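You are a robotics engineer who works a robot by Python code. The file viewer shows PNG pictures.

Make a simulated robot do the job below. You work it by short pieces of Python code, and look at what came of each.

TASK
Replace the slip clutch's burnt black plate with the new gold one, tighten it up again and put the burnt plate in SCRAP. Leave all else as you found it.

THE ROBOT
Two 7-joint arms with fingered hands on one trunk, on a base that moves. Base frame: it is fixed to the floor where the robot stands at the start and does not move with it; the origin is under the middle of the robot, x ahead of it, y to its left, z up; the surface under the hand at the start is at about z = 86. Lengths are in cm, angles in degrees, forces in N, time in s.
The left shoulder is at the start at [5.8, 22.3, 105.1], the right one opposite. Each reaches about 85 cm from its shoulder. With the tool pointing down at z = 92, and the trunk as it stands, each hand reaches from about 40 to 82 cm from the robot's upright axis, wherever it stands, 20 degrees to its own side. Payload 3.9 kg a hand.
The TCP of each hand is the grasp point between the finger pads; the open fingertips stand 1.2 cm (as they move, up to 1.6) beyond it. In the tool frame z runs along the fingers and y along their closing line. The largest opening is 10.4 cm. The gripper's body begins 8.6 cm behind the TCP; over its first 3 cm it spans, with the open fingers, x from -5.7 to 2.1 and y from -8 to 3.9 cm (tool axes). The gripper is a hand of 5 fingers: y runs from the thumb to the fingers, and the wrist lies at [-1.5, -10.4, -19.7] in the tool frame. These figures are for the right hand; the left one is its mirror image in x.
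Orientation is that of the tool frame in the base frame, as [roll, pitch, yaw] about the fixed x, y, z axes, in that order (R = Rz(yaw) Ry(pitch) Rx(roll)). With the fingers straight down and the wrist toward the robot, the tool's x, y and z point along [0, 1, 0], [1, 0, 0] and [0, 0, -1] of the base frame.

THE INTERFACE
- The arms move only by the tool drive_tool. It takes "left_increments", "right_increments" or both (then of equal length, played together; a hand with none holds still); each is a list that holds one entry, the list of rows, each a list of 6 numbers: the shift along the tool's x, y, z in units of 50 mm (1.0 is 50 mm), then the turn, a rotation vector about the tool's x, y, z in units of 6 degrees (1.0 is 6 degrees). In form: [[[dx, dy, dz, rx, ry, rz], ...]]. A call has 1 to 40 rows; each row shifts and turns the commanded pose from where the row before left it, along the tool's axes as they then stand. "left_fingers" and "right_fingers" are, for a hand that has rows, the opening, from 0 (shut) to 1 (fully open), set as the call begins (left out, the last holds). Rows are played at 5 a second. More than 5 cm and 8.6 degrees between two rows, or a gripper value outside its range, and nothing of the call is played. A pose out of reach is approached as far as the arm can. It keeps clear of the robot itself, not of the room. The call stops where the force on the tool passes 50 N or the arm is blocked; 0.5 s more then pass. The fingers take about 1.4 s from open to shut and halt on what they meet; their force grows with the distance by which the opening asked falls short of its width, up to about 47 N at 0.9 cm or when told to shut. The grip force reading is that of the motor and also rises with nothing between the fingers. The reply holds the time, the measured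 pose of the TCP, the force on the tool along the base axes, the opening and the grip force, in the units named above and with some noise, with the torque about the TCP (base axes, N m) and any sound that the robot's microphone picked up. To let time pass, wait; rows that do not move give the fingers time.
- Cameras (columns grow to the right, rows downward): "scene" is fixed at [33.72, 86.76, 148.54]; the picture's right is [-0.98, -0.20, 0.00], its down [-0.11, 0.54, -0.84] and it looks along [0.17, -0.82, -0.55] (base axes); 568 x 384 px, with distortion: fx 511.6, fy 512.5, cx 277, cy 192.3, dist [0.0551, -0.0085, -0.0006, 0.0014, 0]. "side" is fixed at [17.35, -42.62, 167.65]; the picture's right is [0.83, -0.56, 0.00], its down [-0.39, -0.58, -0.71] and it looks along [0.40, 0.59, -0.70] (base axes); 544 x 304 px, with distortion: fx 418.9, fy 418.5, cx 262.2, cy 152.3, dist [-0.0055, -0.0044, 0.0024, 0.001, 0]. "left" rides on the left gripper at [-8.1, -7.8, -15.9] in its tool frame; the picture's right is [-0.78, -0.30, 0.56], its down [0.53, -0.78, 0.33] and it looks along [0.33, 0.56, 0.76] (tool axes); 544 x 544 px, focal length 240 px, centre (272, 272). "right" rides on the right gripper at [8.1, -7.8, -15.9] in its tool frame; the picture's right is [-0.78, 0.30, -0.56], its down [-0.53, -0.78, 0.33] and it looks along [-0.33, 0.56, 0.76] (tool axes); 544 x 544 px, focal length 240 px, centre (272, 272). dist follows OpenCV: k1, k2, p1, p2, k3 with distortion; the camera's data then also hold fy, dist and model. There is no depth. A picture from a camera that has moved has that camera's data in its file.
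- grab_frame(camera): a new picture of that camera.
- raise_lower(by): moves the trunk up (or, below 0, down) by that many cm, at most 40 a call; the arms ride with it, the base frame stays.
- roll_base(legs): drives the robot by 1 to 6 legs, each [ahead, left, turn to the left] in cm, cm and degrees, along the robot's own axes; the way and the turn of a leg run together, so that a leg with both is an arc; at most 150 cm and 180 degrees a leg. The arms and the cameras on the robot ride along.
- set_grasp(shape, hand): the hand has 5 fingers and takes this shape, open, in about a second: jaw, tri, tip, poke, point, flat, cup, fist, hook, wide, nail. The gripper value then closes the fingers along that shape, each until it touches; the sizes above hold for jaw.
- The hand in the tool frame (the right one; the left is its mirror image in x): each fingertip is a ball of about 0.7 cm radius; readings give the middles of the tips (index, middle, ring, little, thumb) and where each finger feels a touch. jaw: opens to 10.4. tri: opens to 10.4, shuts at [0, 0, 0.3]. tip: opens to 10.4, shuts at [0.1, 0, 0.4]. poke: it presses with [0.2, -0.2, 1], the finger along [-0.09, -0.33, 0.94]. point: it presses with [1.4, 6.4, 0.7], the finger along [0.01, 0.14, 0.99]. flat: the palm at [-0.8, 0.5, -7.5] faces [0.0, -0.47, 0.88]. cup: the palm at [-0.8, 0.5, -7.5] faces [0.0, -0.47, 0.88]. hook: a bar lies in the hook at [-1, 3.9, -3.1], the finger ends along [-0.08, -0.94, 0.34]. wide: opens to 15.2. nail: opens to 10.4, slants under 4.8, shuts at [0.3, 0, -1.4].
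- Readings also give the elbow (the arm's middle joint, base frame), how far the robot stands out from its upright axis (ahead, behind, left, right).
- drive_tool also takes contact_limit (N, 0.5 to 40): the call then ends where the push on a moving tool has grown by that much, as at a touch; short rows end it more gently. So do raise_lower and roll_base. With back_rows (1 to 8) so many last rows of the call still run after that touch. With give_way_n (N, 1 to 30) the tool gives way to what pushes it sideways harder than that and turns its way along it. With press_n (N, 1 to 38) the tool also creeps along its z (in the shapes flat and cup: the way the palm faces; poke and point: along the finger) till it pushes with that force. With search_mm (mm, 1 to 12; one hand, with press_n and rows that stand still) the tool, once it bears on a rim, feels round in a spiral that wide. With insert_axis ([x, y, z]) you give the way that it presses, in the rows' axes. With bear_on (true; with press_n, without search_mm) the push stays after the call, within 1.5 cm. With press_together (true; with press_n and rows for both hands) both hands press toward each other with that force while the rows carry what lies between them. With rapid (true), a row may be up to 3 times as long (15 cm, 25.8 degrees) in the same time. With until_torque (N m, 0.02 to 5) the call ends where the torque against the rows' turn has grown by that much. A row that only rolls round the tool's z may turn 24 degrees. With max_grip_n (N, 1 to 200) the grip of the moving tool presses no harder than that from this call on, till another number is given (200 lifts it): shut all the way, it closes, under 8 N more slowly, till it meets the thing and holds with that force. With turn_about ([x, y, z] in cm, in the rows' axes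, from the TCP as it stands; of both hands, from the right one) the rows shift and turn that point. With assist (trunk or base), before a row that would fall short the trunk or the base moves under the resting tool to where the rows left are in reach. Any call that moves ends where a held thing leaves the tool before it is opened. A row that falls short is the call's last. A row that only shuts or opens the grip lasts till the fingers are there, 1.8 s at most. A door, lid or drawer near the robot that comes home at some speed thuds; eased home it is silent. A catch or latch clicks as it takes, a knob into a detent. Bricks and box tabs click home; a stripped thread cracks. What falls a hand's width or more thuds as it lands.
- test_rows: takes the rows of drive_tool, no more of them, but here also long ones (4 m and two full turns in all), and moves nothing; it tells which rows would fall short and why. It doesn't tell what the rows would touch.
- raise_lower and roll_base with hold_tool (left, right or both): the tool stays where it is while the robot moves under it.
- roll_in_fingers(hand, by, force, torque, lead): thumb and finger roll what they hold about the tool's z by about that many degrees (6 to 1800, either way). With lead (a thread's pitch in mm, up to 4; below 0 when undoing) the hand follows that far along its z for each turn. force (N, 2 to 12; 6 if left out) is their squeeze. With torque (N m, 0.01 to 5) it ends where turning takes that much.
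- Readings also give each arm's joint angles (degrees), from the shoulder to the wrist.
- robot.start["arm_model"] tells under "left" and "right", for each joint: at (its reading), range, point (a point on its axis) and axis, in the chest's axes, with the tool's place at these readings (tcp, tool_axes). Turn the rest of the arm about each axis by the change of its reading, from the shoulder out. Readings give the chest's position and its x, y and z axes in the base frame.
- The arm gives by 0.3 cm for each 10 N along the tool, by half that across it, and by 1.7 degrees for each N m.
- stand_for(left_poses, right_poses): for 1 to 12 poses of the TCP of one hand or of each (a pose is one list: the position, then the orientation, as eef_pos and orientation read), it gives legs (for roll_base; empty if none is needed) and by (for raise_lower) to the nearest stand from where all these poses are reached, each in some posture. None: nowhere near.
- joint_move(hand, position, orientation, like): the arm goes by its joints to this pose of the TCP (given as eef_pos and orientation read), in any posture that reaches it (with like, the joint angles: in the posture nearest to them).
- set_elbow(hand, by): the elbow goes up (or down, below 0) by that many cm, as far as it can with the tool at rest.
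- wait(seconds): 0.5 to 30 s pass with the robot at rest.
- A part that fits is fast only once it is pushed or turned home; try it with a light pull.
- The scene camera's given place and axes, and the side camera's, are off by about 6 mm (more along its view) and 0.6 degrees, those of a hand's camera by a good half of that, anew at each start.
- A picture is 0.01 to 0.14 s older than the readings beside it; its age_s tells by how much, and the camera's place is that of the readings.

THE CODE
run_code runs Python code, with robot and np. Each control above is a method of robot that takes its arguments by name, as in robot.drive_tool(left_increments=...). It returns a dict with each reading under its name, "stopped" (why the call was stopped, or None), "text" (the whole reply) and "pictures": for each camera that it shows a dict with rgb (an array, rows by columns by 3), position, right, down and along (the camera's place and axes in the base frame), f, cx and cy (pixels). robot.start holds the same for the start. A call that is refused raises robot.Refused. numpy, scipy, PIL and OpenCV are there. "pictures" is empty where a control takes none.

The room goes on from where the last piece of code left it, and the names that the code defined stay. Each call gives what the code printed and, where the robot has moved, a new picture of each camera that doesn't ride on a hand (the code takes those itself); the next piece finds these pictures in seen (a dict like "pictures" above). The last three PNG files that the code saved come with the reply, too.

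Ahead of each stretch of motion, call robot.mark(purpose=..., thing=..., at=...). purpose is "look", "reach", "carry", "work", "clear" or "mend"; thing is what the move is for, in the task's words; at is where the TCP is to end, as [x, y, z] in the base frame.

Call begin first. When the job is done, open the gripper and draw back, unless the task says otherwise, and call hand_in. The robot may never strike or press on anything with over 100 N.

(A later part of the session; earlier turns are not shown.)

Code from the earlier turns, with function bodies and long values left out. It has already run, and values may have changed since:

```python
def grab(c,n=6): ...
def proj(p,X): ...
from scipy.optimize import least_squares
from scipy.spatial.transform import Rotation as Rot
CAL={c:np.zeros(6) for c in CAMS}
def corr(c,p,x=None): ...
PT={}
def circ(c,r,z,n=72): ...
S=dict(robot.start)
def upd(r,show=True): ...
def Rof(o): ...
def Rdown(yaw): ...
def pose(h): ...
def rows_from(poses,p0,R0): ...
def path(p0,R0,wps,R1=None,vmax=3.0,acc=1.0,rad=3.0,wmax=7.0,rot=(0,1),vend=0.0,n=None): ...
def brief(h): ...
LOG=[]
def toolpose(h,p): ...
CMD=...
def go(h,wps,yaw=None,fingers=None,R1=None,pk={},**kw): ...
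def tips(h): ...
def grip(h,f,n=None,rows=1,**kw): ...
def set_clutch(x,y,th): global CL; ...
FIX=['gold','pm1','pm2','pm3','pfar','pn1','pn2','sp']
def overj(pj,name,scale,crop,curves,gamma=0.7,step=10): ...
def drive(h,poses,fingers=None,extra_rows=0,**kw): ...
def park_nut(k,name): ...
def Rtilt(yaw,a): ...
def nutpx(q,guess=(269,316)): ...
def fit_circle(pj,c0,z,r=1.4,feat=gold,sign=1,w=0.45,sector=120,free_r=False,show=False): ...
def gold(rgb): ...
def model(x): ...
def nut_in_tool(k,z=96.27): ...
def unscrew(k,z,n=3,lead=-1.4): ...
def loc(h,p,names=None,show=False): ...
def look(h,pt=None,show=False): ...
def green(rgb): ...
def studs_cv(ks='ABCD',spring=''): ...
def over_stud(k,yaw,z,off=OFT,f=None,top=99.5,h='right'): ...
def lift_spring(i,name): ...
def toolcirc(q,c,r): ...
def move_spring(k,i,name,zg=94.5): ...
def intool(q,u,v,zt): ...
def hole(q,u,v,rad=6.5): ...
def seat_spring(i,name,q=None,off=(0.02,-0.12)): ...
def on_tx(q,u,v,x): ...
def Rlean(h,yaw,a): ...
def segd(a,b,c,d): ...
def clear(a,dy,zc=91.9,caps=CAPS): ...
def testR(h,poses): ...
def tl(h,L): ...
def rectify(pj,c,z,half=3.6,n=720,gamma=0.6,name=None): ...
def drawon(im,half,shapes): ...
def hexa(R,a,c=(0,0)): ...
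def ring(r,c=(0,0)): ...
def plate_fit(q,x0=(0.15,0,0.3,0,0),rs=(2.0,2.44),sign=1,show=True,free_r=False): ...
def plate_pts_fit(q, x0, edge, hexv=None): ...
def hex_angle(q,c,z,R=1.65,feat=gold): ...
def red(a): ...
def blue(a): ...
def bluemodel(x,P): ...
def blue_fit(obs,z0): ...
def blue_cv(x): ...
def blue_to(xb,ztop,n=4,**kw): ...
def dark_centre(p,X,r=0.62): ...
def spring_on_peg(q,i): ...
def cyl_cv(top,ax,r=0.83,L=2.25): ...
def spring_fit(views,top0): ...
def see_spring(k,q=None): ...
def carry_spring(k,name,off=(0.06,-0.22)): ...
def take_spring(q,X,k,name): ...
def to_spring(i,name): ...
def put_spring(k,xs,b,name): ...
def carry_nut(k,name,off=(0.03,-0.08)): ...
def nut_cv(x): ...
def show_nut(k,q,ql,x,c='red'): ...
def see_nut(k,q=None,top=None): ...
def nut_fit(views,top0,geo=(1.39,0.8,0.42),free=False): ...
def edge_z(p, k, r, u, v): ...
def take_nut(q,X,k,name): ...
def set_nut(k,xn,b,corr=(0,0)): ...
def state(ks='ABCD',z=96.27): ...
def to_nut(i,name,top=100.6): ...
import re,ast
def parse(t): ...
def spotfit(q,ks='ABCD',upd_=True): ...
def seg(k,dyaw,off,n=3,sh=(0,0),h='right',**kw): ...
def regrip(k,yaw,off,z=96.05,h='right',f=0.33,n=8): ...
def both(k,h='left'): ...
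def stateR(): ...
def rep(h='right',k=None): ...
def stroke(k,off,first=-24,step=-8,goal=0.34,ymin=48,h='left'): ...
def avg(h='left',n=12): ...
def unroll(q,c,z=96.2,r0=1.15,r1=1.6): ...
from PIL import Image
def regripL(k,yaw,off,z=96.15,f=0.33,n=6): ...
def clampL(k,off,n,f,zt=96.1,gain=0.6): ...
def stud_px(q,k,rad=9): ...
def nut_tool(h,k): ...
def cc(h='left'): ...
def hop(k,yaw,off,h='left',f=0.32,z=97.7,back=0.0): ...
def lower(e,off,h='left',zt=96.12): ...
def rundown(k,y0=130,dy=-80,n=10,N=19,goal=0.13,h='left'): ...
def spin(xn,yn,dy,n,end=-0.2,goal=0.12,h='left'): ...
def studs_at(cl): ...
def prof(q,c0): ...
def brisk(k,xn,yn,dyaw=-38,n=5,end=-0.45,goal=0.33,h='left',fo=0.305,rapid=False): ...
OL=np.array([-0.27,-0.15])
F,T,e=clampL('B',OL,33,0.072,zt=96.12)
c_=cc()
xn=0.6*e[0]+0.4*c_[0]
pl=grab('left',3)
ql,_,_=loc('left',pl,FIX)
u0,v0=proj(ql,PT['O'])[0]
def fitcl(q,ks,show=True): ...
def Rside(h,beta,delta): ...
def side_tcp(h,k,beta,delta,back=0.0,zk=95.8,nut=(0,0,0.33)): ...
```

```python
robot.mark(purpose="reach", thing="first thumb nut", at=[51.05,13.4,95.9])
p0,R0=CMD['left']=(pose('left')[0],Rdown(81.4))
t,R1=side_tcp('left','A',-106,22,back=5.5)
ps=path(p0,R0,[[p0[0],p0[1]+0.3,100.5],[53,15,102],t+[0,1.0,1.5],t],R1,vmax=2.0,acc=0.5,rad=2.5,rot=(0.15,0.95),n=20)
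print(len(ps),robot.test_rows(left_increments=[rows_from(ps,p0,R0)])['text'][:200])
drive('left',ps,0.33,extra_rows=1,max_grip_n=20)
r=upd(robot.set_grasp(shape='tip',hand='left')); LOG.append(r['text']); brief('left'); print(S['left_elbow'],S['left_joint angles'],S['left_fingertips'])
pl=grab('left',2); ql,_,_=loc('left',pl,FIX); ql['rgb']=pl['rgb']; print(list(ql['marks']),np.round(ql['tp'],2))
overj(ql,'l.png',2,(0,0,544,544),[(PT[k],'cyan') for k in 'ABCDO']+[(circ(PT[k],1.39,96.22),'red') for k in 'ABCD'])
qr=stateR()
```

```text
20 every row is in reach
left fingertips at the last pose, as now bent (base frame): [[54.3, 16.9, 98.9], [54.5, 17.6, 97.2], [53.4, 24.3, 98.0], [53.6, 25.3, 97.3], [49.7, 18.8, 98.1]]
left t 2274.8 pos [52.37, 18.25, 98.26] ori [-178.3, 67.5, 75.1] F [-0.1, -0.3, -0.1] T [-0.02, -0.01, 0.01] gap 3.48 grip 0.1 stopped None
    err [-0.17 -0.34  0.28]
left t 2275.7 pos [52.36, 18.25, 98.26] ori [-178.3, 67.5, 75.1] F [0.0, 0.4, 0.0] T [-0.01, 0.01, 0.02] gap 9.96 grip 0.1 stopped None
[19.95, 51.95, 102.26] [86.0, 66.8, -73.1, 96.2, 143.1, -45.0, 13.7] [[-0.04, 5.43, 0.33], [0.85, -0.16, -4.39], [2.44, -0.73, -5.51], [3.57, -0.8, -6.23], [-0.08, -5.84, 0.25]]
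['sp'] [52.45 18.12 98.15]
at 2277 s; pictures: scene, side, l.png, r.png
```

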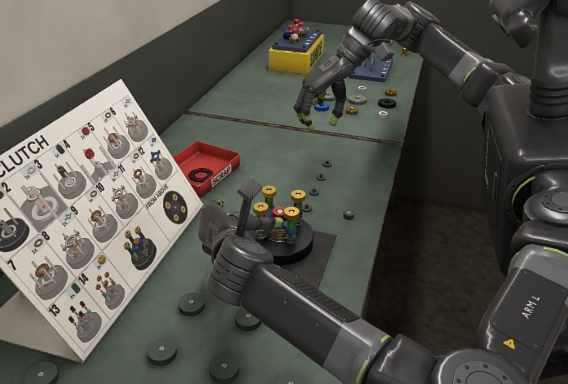

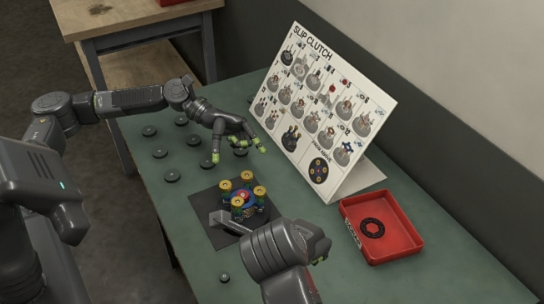

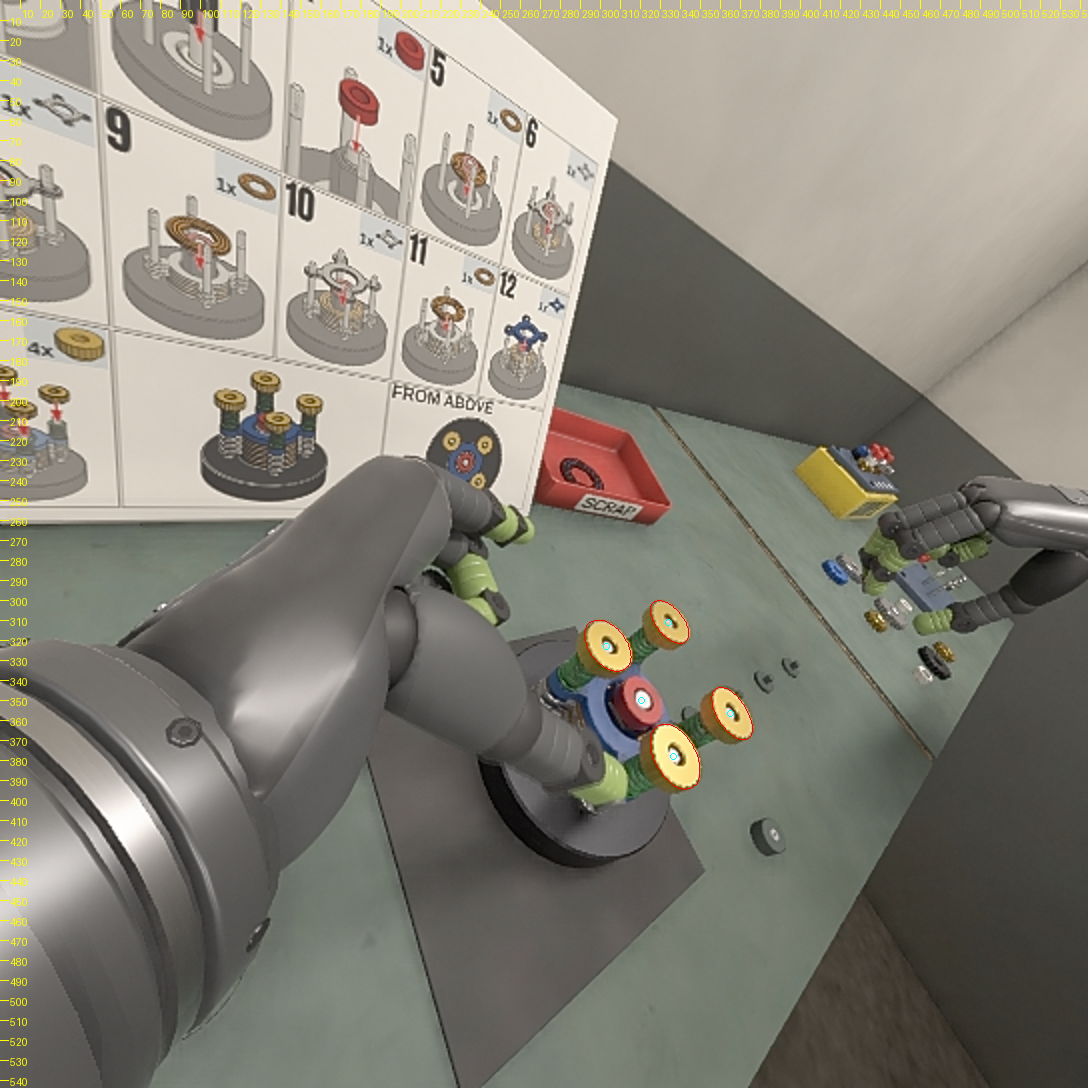

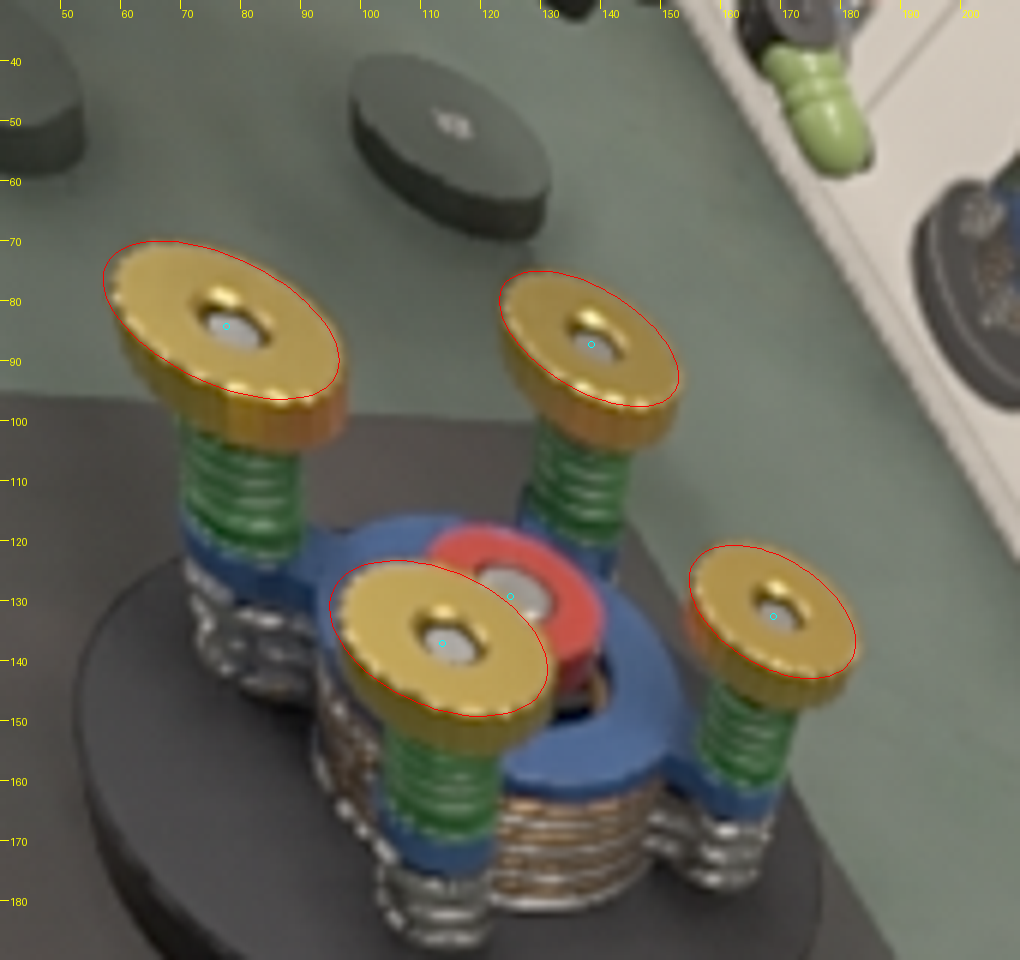

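```python
def relpose(h,ks='ABCD',n=2):
    """tool pose relative to the clutch, from the nut rims"""
    p=grab(h,n); x=np.zeros(6)
    q,_,_=loc(h,p,FIX); q['rgb']=p['rgb']; U={}
    for k in ks:
        c=fit_circle(q,PT[k],96.22,sector=85); U[k]=proj(q,c)[0]
    for k,uv in q['marks'].items(): U[k]=np.array(uv)
    X=np.array([[PT[k][0],PT[k][1],96.22] if k in 'ABCD' else PT[k] for k in U]); UV=np.array(list(U.values()))
    f=lambda x: np.r_[((proj(corr(h,p,CAL[h]+x),X)-UV)/0.4).ravel(),x[:3]/SG[0],x[3:]/SG[1]]
    s=least_squares(f,x,loss='soft_l1',f_scale=1.5)
    q2=corr(h,p,CAL[h]+s.x); q2['rgb']=p['rgb']; tp,to=toolpose(h,q2); q2['tp'],q2['tR']=tp,Rof(to)
    print('    rel tool',np.round(tp,2),'read',np.round(pose(h)[0],2),'res',np.round(np.abs(s.fun[:-6]).reshape(-1,2).max(1)*0.4,1),list(U))
    return q2
SG=(0.15,0.15)
q=relpose('left')
t,R1=side_tcp('left','A',-106,22)
er=q['tp']-CMD['left'][0]; print(np.round(er,2))
go('left',[t-0.6*er],R1=R1,fingers=0.36,pk=dict(vmax=0.9,acc=0.3,n=9),extra_rows=1,contact_limit=6)
def side_err(q,k): return q['tR'].T@(np.array([PT[k][0],PT[k][1],95.8])-q['tp'])
q=relpose('left','BCD'); print('nut in tool',np.round(side_err(q,'A'),2)); tips('left')
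def showside(q,k,fn='l.png'):
    u0,v0=proj(q,PT[k])[0]
    overj(q,fn,6,(int(u0-75),int(v0-75),int(u0+75),int(v0+75)),[(PT[j],'cyan') for j in 'ABCDO']+[(circ(PT[j],1.39,96.22),'red') for j in 'ABCD'])
showside(q,'A'); qr=stateR()
```

```text
    rel tool [52.04 18.64 98.34] read [52.36 18.25 98.26] res [0.8 0.1 0.4 1.  0.6] ['A', 'B', 'C', 'D', 'sp']
[-0.5   0.04  0.35]
left t 2283.6 pos [51.04, 13.29, 95.91] ori [-178.3, 67.5, 75.1] F [-0.2, 0.1, 0.7] T [0.0, -0.02, 0.01] gap 3.58 grip 0.1 stopped None
    err [-0.39 -0.38  0.2 ]
    rel tool [50.77 13.64 95.98] read [51.04 13.29 95.91] res [0.2 0.3 0.4 0.3] ['B', 'C', 'D', 'sp']
nut in tool [0.11 0.34 0.2 ]
    tips [0.0, 2.65, 0.4] [0.06, -2.6, 0.26] touch [] []
at 2284 s; pictures: scene, side, l.png, r.png
```

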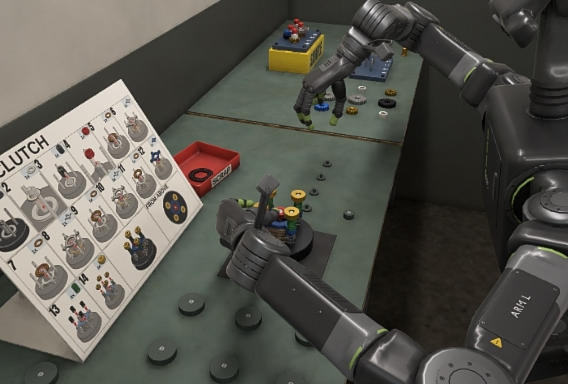

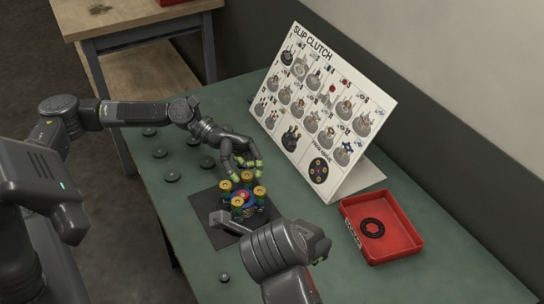

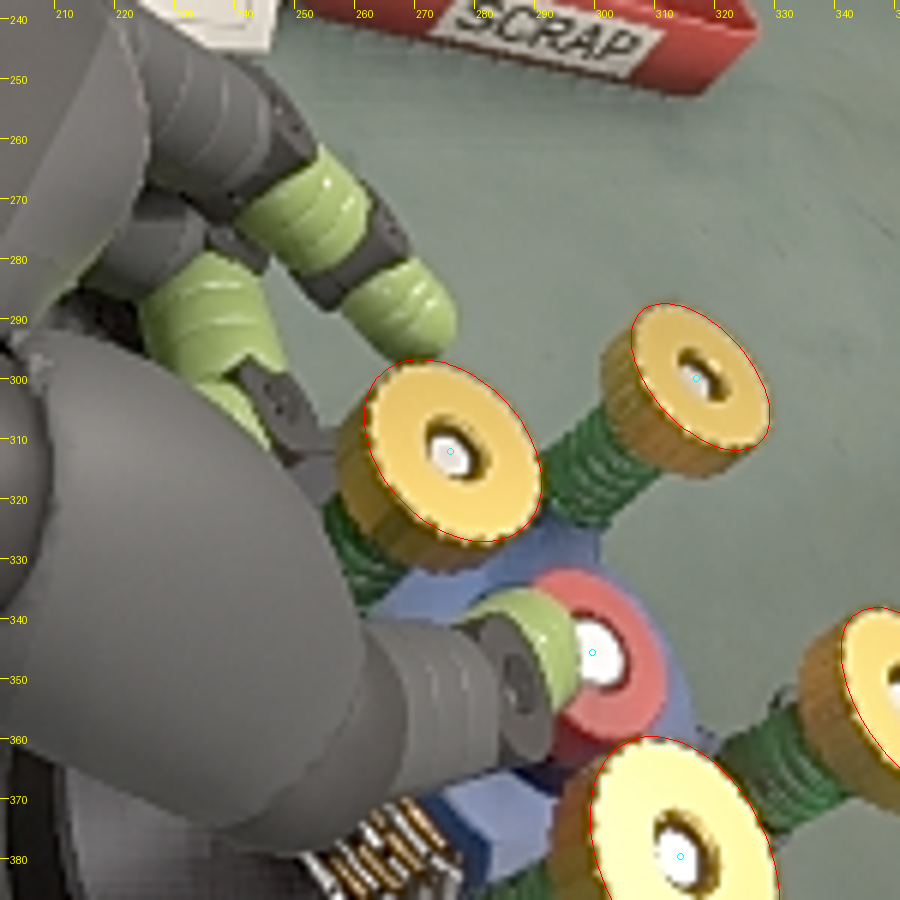

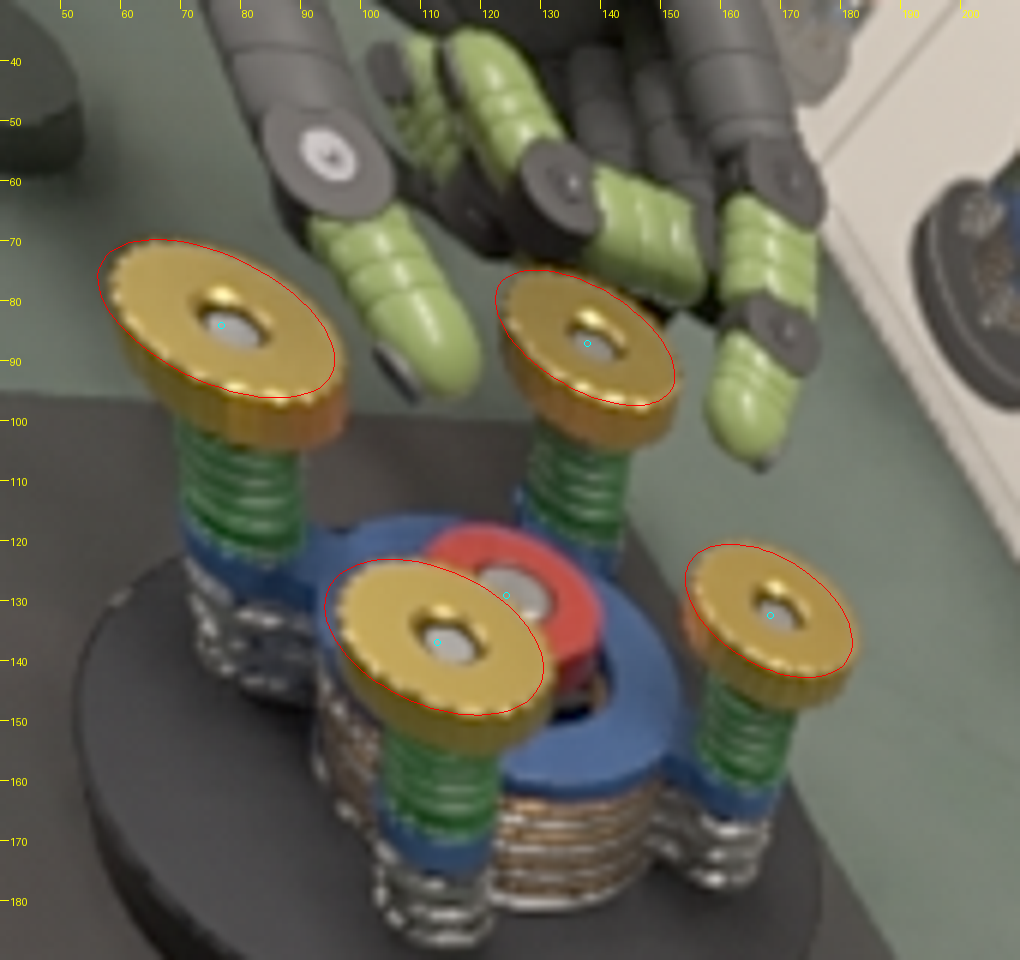

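```python
def ball(qq,c,r=0.7):
    d=c-qq['position']; d/=np.linalg.norm(d); a=np.cross(d,[0,0,1.]); a/=np.linalg.norm(a); b=np.cross(d,a); t=np.linspace(0,2*np.pi,40)
    return c+r*(np.outer(np.cos(t),a)+np.outer(np.sin(t),b))
def twoview(h,k,q,ks='ABD',sc=9,w=50):
    o='right' if h=='left' else 'left'; qo=relpose(o,ks)
    T=[q['tp']+q['tR']@np.array(S[h+'_fingertips'][i]) for i in (0,4)]; print('    tips in base',np.round(T,2).tolist(),'mid - nut',np.round((T[0]+T[1])/2-[PT[k][0],PT[k][1],95.8],2))
    for qq,fn in ((q,'l.png'),(qo,'r.png')):
        u0,v0=proj(qq,PT[k])[0]
        overj(qq,fn,sc,(int(u0-w),int(v0-w),int(u0+w),int(v0+w)),[(ball(qq,t),'cyan') for t in T]+[(circ(PT[k],1.39,96.22),'red'),(circ(PT[k],1.39,95.4),'magenta')])
    return qo
q=relpose('left','ABCD'); print('nut in tool',np.round(side_err(q,'A'),2))
qo=twoview('left','A',q)
```

```text
rel tool [50.78 13.7  96.04] read [51.04 13.29 95.91] res [0.6 0.1 0.4 0.4 0.3] ['A', 'B', 'C', 'D', 'sp']
nut in tool [0.13 0.35 0.29]
    rel tool [ 44.05 -13.11 100.86] read [ 44.08 -13.14 101.02] res [1.8 0.2 0.4] ['A', 'B', 'D']
    tips in base [[53.2, 12.59, 95.85], [48.22, 14.25, 95.92]] mid - nut [-0.33  0.02  0.08]
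at 2284 s; pictures: l.png, r.png
```

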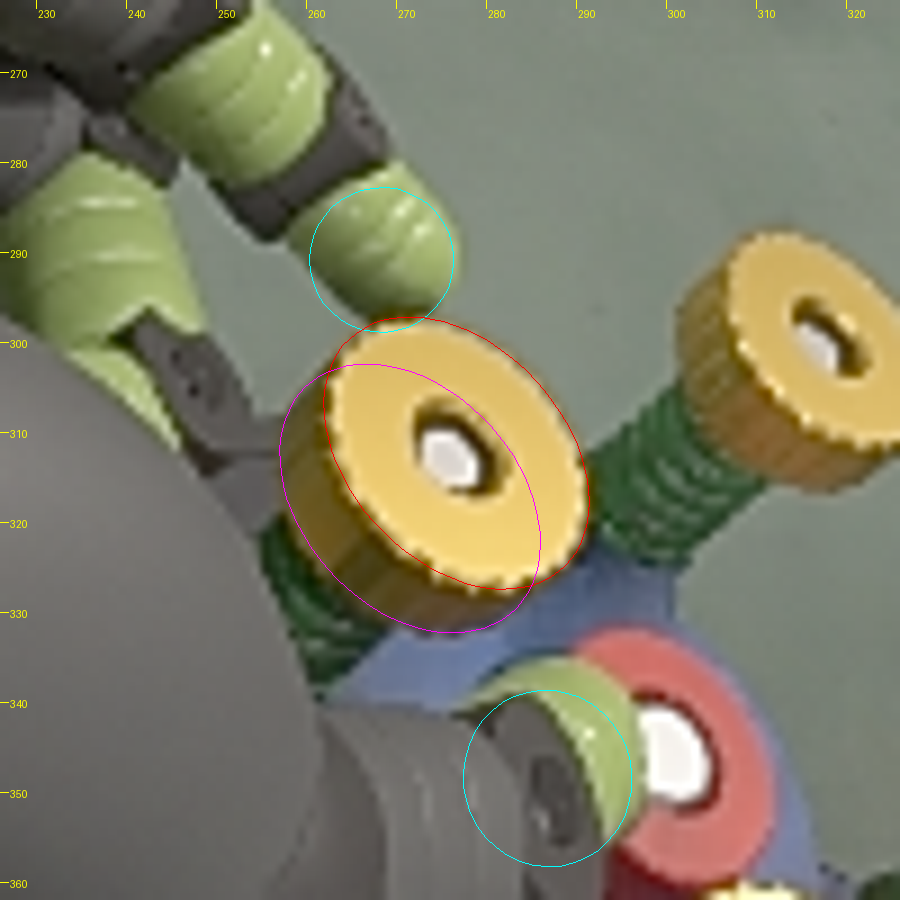

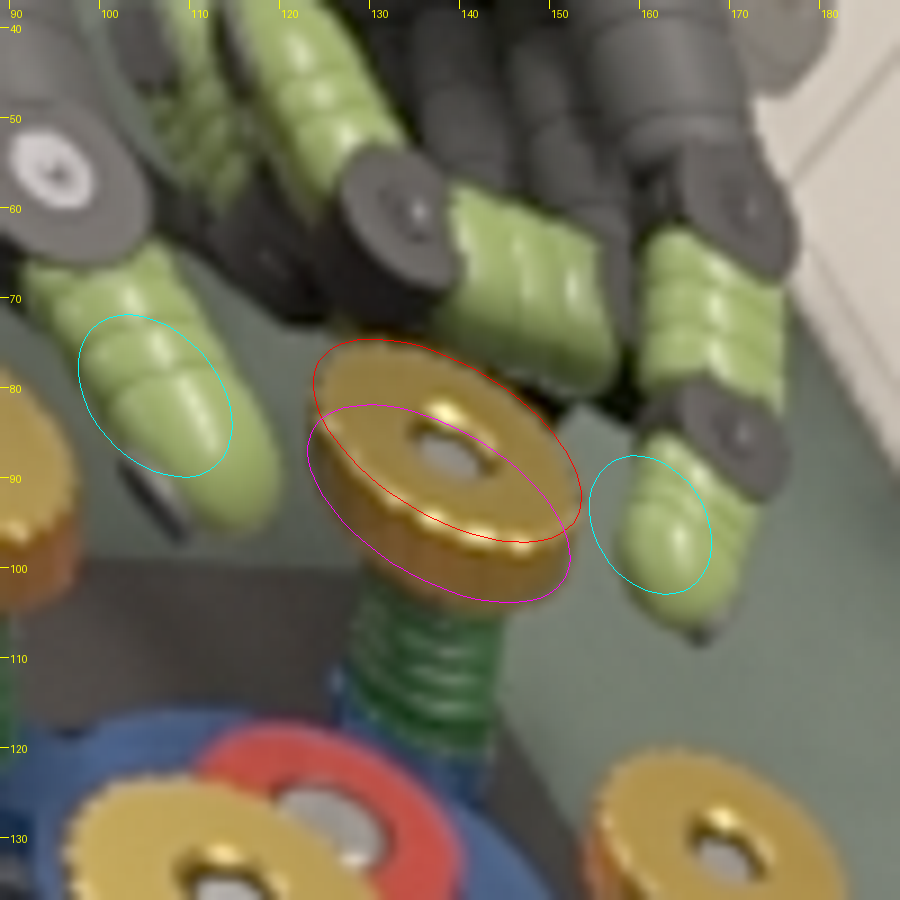

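```python
def ray(qq,u,v):
    d=qq['along']+qq['right']*(u-qq['cx'])/qq['f']+qq['down']*(v-qq['cy'])/qq['f']; return qq['position'],d/np.linalg.norm(d)
def meet(rs):
    A=sum(np.eye(3)-np.outer(d,d) for p,d in rs); b=sum((np.eye(3)-np.outer(d,d))@p for p,d in rs); X=np.linalg.solve(A,b)
    return X,[round(float(np.linalg.norm(np.cross(X-p,d))),2) for p,d in rs]
N_,e=meet([ray(q,276.3,312.0),ray(qo,138.6,86.9)]); print('nut top',np.round(N_,2),e)
I_,e=meet([ray(q,269.3,290.0),ray(qo,164.8,98.5)]); print('index',np.round(I_,2),e)
T_,e=meet([ray(q,287.5,344.5),ray(qo,112.3,87.5)]); print('thumb',np.round(T_,2),e)
print('mid - nut top',np.round((I_+T_)/2-N_,2),'in tool',np.round(q['tR'].T@((I_+T_)/2-N_+[0,0,0.42]),2))
p,R=pose('left'); print('by readings',[np.round(p+R@np.array(S['left_fingertips'][i]),2) for i in (0,4)])
```

```text
nut top [51.05 13.41 96.12] [0.04, 0.04]
index [53.38 12.27 95.74] [0.06, 0.06]
thumb [48.49 13.76 95.69] [0.02, 0.02]
mid - nut top [-0.11 -0.4  -0.4 ] in tool [-0.17  0.01  0.37]
by readings [array([53.47, 12.18, 95.73]), array([48.48, 13.82, 95.78])]
at 2284 s; pictures: none, as the robot has not moved
```

```python
p0,R0=CMD['left']
drive('left',[(p0+[0.06,0.22,0.02],R0),(p0+[0.12,0.45,0.03],R0)],0.31,extra_rows=1)
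def nutside(h,k):
    p,R=pose(h); return R.T@(np.array([PT[k][0],PT[k][1],95.8])-p)
print('nut in tool by readings',np.round(nutside('left','A'),2))
if abs(nutside('left','A')[2]-0.3)<0.22:
    grip('left',0.1,n=22,rows=3); print('nut in tool by readings',np.round(nutside('left','A'),2))
q=relpose('left','BCD'); showside(q,'A'); qr=stateR()
```

```text
left t 2284.6 pos [51.31, 13.78, 96.04] ori [-178.3, 67.5, 75.1] F [-0.1, -0.5, -1.1] T [-0.02, 0.03, -0.02] gap 3.03 grip 0.1 stopped None
    err [-0.24 -0.34  0.3 ]
nut in tool by readings [ 0.05 -0.14  0.5 ]
left t 2286.2 pos [51.24, 13.88, 96.1] ori [-178.1, 67.6, 75.2] F [-1.1, 0.6, 0.7] T [0.03, 0.02, -0.07] gap 2.11 grip 22.2 stopped None
    err [-0.31 -0.24  0.36]
    tips [-0.03, 1.76, 0.44] [-0.03, -1.86, 0.36] touch ['left_touch: [[-0.07, 1.42, 0.28], -, -, -, [0.05, -1.42, 0.41]]'] ['left_mean force: [-0.26, -0.07, 0.11]']
nut in tool by readings [ 0.08 -0.04  0.59]
    rel tool [50.88 14.11 96.05] read [51.24 13.88 96.1 ] res [0.2 0.3 0.4 0.4] ['B', 'C', 'D', 'sp']
at 2286 s; pictures: scene, side, l.png, r.png
```

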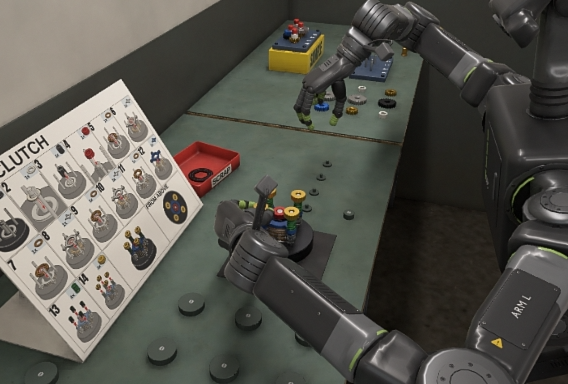

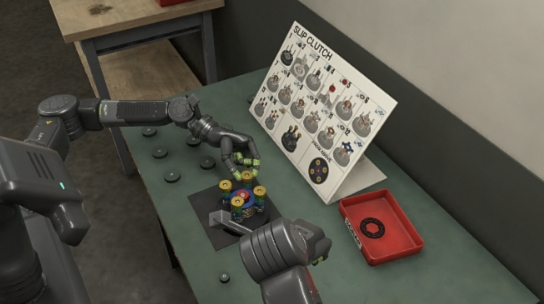

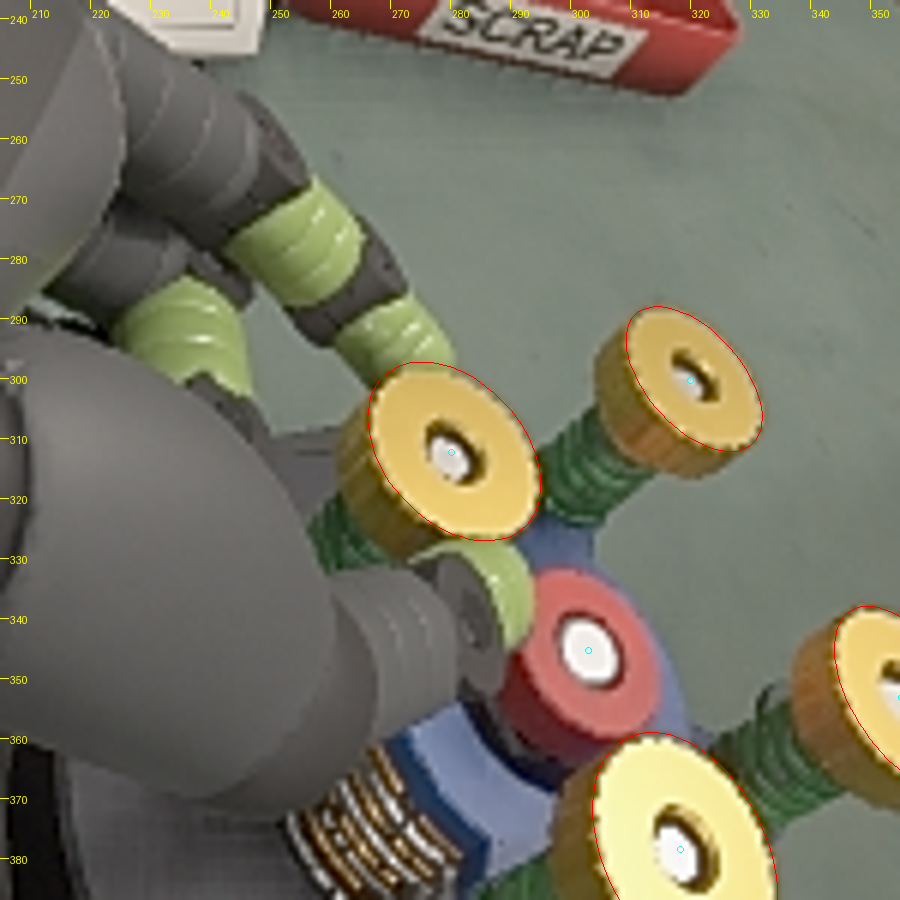

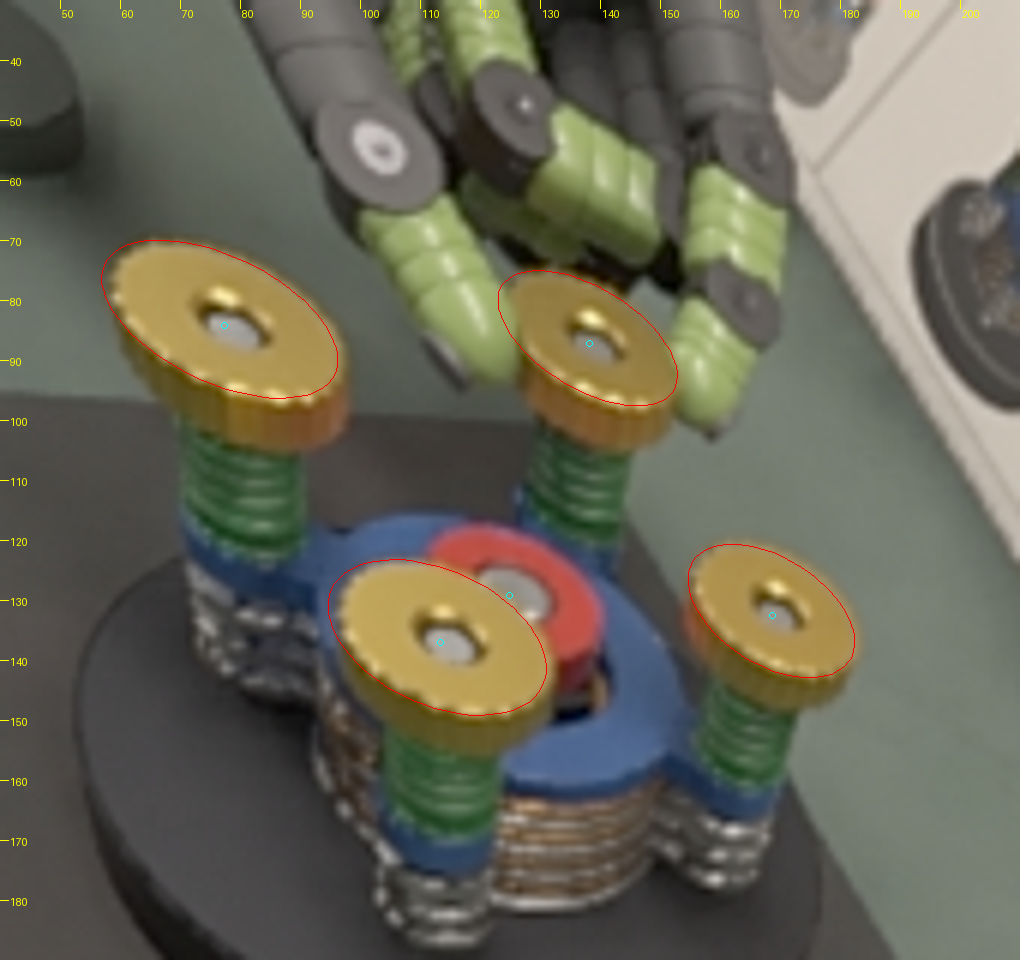

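```python
robot.mark(purpose="work", thing="first thumb nut", at=[51.2,13.8,96.0])
def srep(h,k):
    p,R=pose(h); F=np.array(S[h+'_force']); T=np.array(S[h+'_torque']); tp=S[h+'_fingertips']
    c=R@np.array([0,0,0.35])/100; Tn=(T-np.cross(c,F))[2]
    z=R[:,2]; print('  >> beta %.1f'%np.degrees(np.arctan2(z[1],z[0])),'Tnut %.2f'%Tn,'Ftool',np.round(R.T@F,1),'g',S[h+'_grasp_force'],'tips',tp[0],tp[4],'touch',re.search(h+r'_touch: (.*)',LOG[-1]).group(1) if h+'_touch' in LOG[-1] else None,'nut',np.round(nutside(h,k),2))
    return Tn,R.T@F
def swing(h,k,dy,n,goal=None,sh=(0,0,0),extra_rows=0,fingers=None,**kw):
    p0,R0=CMD[h]; o=np.array([0,0,0.35]); c=p0+R0@o; ps=[]
    for f in np.arange(1,n+1)/n:
        R=Rot.from_euler('z',dy*f,degrees=True).as_matrix()@R0; ps.append((c-R@o+R@np.array(sh,float)*f,R))
    if goal: kw['until_torque']=goal
    r=drive(h,ps,fingers,extra_rows=extra_rows,**kw); return (r,)+srep(h,k)
grip('left',0.05,n=35,rows=2); Tn,F=srep('left','A')
if S['left_grasp_force']>25 and np.linalg.norm(F)<7:
    r,Tn,F=swing('left','A',-12,4,goal=0.42)
qr=stateR()
```

```text
left t 2286.8 pos [51.17, 13.82, 96.02] ori [-178.1, 67.4, 75.0] F [-1.8, -0.8, 0.1] T [-0.02, 0.01, -0.13] gap 1.91 grip 35.4 stopped None
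    err [-0.38 -0.3   0.28]
    tips [-0.02, 1.82, 0.42] [-0.02, -1.86, 0.21] touch ['left_touch: [[-0.07, 1.47, 0.33], -, -, -, [-0.01, -1.31, 0.3]]'] ['left_mean force: [-1.64, 0.1, 0.15]']
  >> beta -107.1 Tnut -0.13 Ftool [-0.6 -1.5  1.2] g 35.4 tips [-0.02, 1.82, 0.42] [-0.02, -1.86, 0.21] touch [[-0.07, 1.47, 0.33], -, -, -, [-0.01, -1.31, 0.3]] nut [0.03 0.01 0.49]
left t 2288.1 pos [51.22, 13.67, 95.92] ori [-177.8, 67.6, 63.6] F [-2.7, 0.4, -0.3] T [-0.04, -0.08, 0.15] gap 1.85 grip 35.0 stopped None
    err [-0.4  -0.42  0.18]
  >> beta -118.8 Tnut 0.16 Ftool [-0.  -2.6  1. ] g 35.0 tips [-0.03, 1.81, 0.31] [-0.13, -1.74, 0.28] touch [[0.0, 1.3, 0.25], -, -, -, [-0.1, -1.47, 0.31]] nut [-0.01 -0.02  0.34]
at 2288 s; pictures: scene, side, r.png
```

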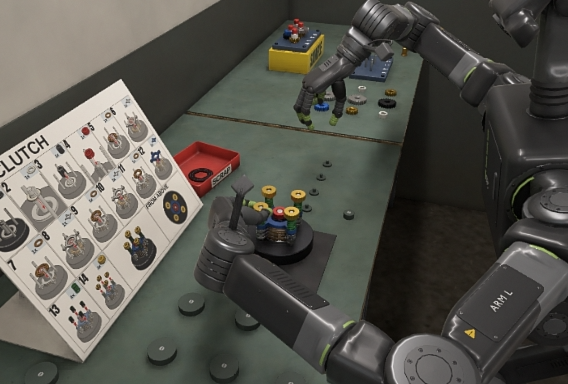

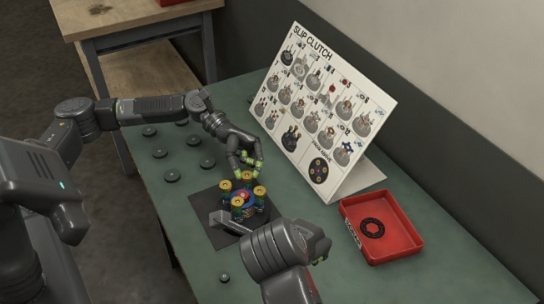

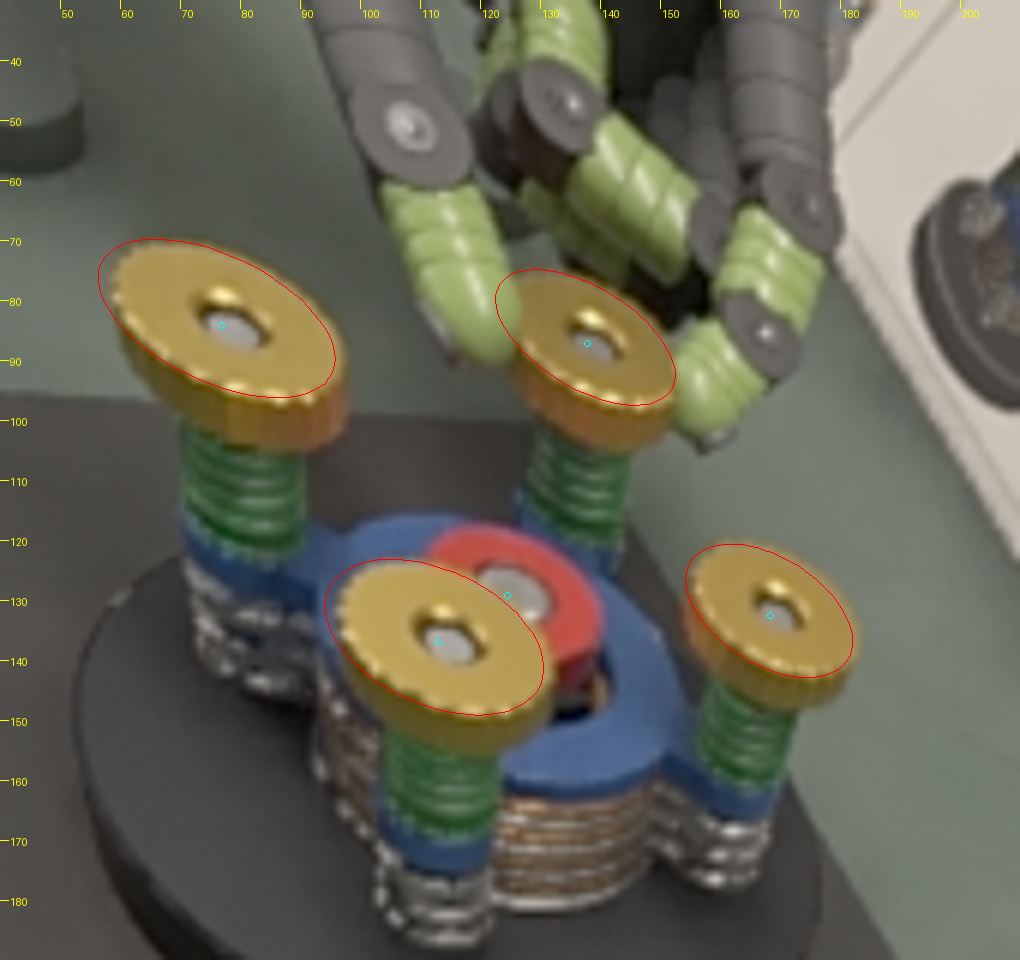

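```python
r,Tn,F=swing('left','A',-10,3)
if Tn<0.38 and np.linalg.norm(F)<8 and Tn>0.2: r,Tn,F=swing('left','A',-5,2)
qr=stateR()
```

```text
left t 2288.9 pos [51.35, 13.59, 95.96] ori [-178.5, 67.7, 53.4] F [-2.1, -0.9, 0.9] T [-0.06, -0.09, 0.28] gap 1.85 grip 34.6 stopped None
    err [-0.31 -0.47  0.22]
  >> beta -128.2 Tnut 0.28 Ftool [-1.6 -1.1  1.5] g 34.6 tips [-0.08, 1.59, 0.28] [-0.22, -1.83, 0.28] touch [[0.0, 1.39, 0.26], -, -, -, [-0.16, -1.39, 0.18]] nut [ 0.02 -0.12  0.37]
left t 2289.8 pos [51.35, 13.59, 95.98] ori [-178.2, 68.0, 48.7] F [-1.5, -0.2, -0.4] T [-0.04, -0.12, 0.28] gap 1.85 grip 35.2 stopped None
    err [-0.33 -0.45  0.24]
  >> beta -133.2 Tnut 0.28 Ftool [-0.1 -1.   1.2] g 35.2 tips [-0.01, 1.69, 0.34] [-0.18, -1.75, 0.36] touch [[0.09, 1.28, 0.36], -, -, -, [-0.02, -1.48, 0.23]] nut [ 0.04 -0.09  0.39]
at 2290 s; pictures: scene, side, r.png
```

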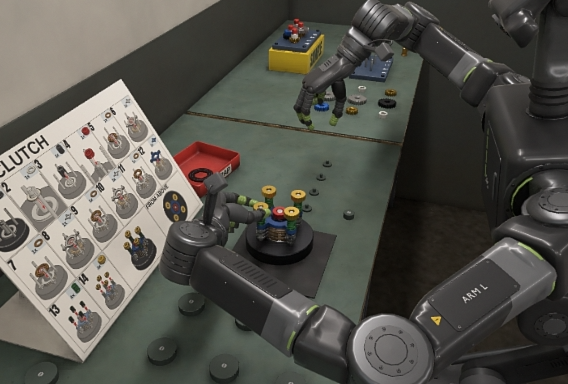

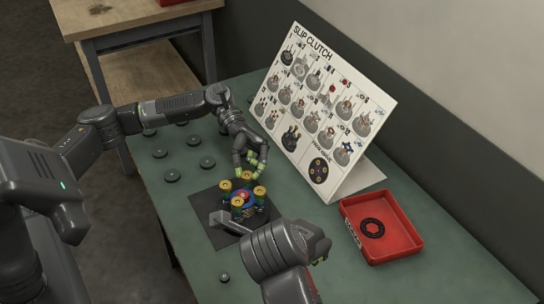

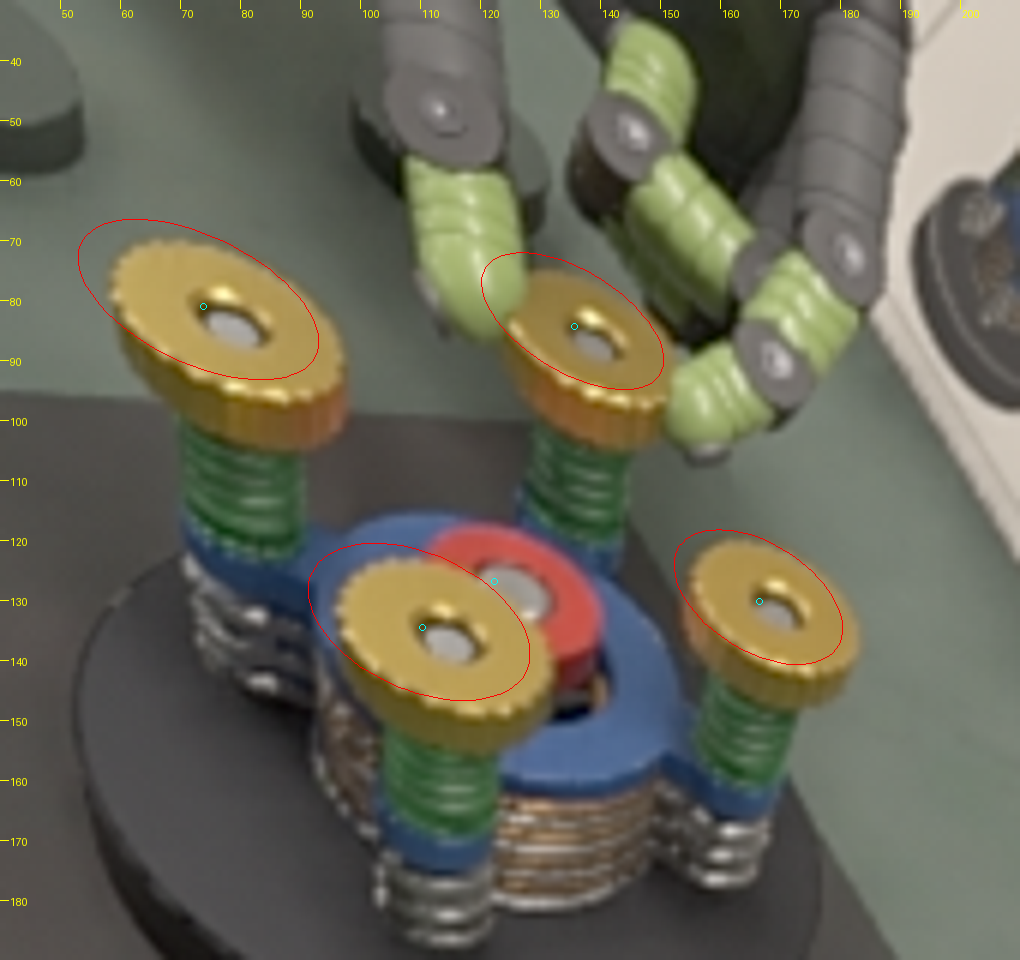

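```python
QA0=grab('right',4); QA0L=grab('left',4)
grip('left',0.0,n=46,rows=1); Tn,F=srep('left','A')
if S['left_grasp_force']>30 and np.linalg.norm(F)<8:
    r,Tn,F=swing('left','A',-6,2)
QA1=grab('right',4); QA1L=grab('left',4)
W=Image.new('RGB',(1500,750))
for i,p in enumerate((QA0,QA1)): W.paste(Image.fromarray(np.clip(p['rgb'],0,255).astype(np.uint8)).crop((105,62,170,127)).resize((750,750),Image.BICUBIC),(750*i,0))
W.save('k.png')
```

```text
left t 2290.5 pos [51.17, 13.73, 95.89] ori [-178.1, 68.0, 48.6] F [-7.6, 3.3, -0.3] T [-0.01, -0.04, 0.22] gap 2.2 grip 45.8 stopped None
    err [-0.51 -0.31  0.15]
    tips [0.01, 1.87, 0.11] [-0.11, -1.61, 0.27] touch ['left_touch: [[-0.01, 1.55, 0.35], -, -, -, [-0.1, -1.05, 0.11]]'] ['left_mean force: [-4.68, 1.61, 0.14]']
  >> beta -133.4 Tnut 0.25 Ftool [-0.7 -7.8  2.7] g 45.8 tips [0.01, 1.87, 0.11] [-0.11, -1.61, 0.27] touch [[-0.01, 1.55, 0.35], -, -, -, [-0.1, -1.05, 0.11]] nut [-0.04  0.14  0.33]
at 2291 s; pictures: scene, side, k.png
```

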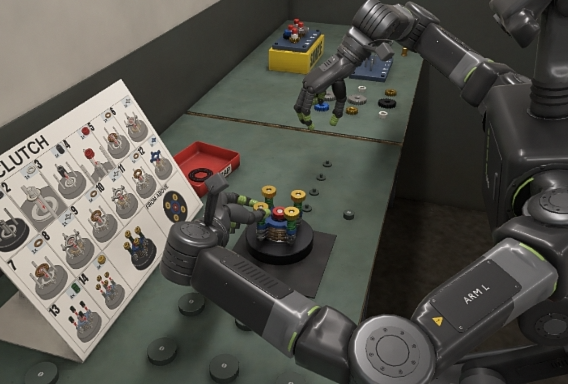

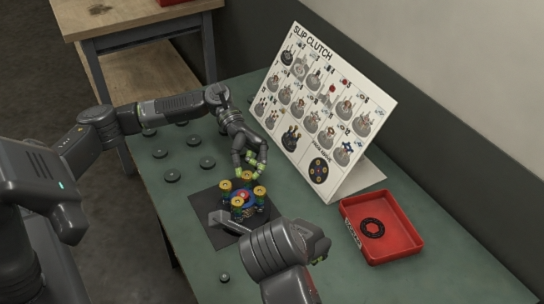

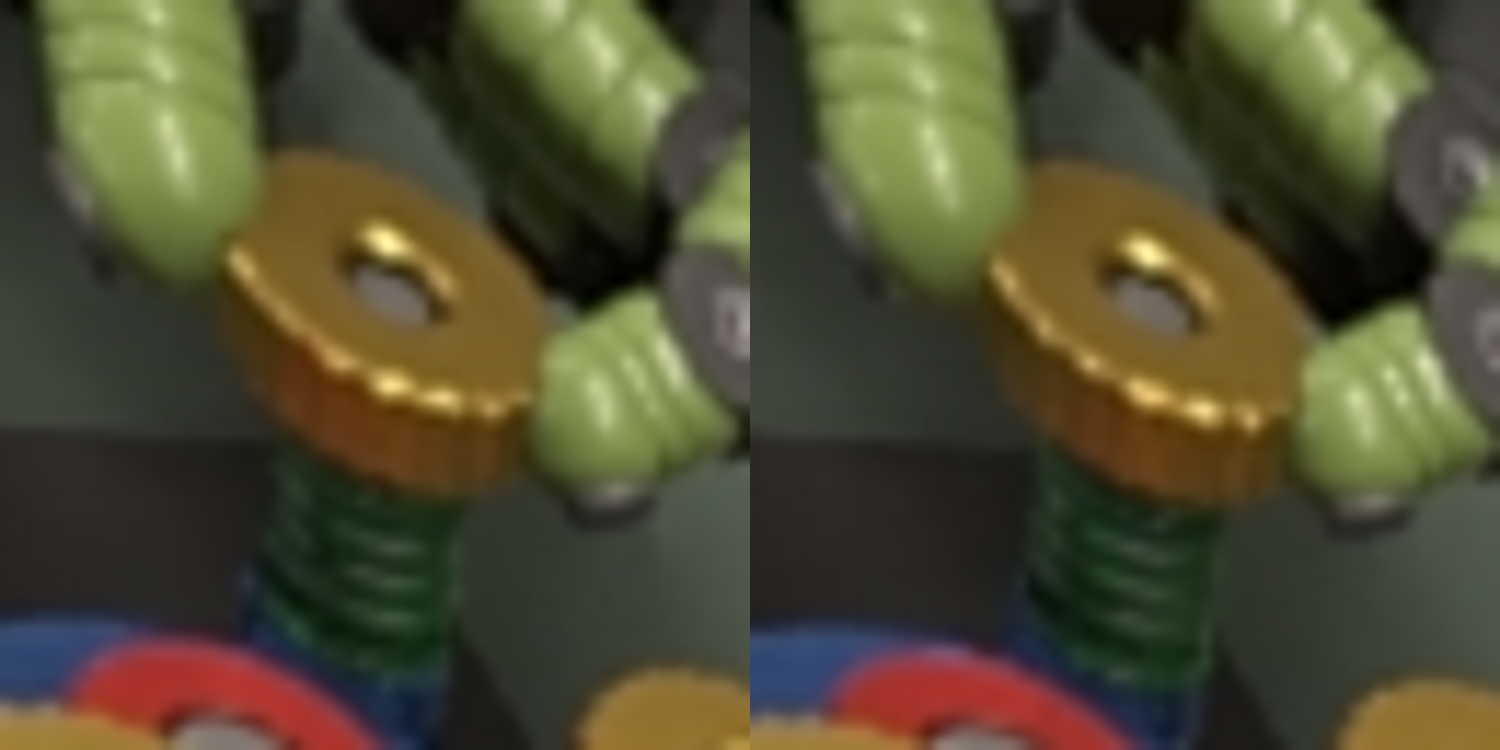

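```python
r,Tn,F=swing('left','A',-6,2,sh=(0,-0.12,0.03))
QA2=grab('right',4); QA2L=grab('left',4)
W=Image.new('RGB',(1500,1500))
for i,p in enumerate((QA1,QA2)): W.paste(Image.fromarray(np.clip(p['rgb'],0,255).astype(np.uint8)).crop((105,50,190,135)).resize((750,750),Image.BICUBIC),(750*i,0))
for i,p in enumerate((QA1L,QA2L)): W.paste(Image.fromarray(np.clip(p['rgb'],0,255).astype(np.uint8)).crop((235,265,320,350)).resize((750,750),Image.BICUBIC),(750*i,750))
W.save('k.png')
```

```text
left t 2291.5 pos [51.12, 13.9, 95.92] ori [-178.4, 68.0, 42.4] F [-4.2, 2.4, -0.2] T [-0.04, -0.08, 0.33] gap 2.3 grip 46.1 stopped None
    err [-0.49 -0.19  0.19]
  >> beta -139.3 Tnut 0.34 Ftool [-0.4 -4.6  1.6] g 46.1 tips [0.1, 2.01, 0.27] [-0.27, -1.44, 0.25] touch [[0.06, 1.65, 0.31], -, -, -, [-0.17, -1.12, 0.18]] nut [-0.04  0.33  0.4 ]
at 2292 s; pictures: scene, side, k.png
```

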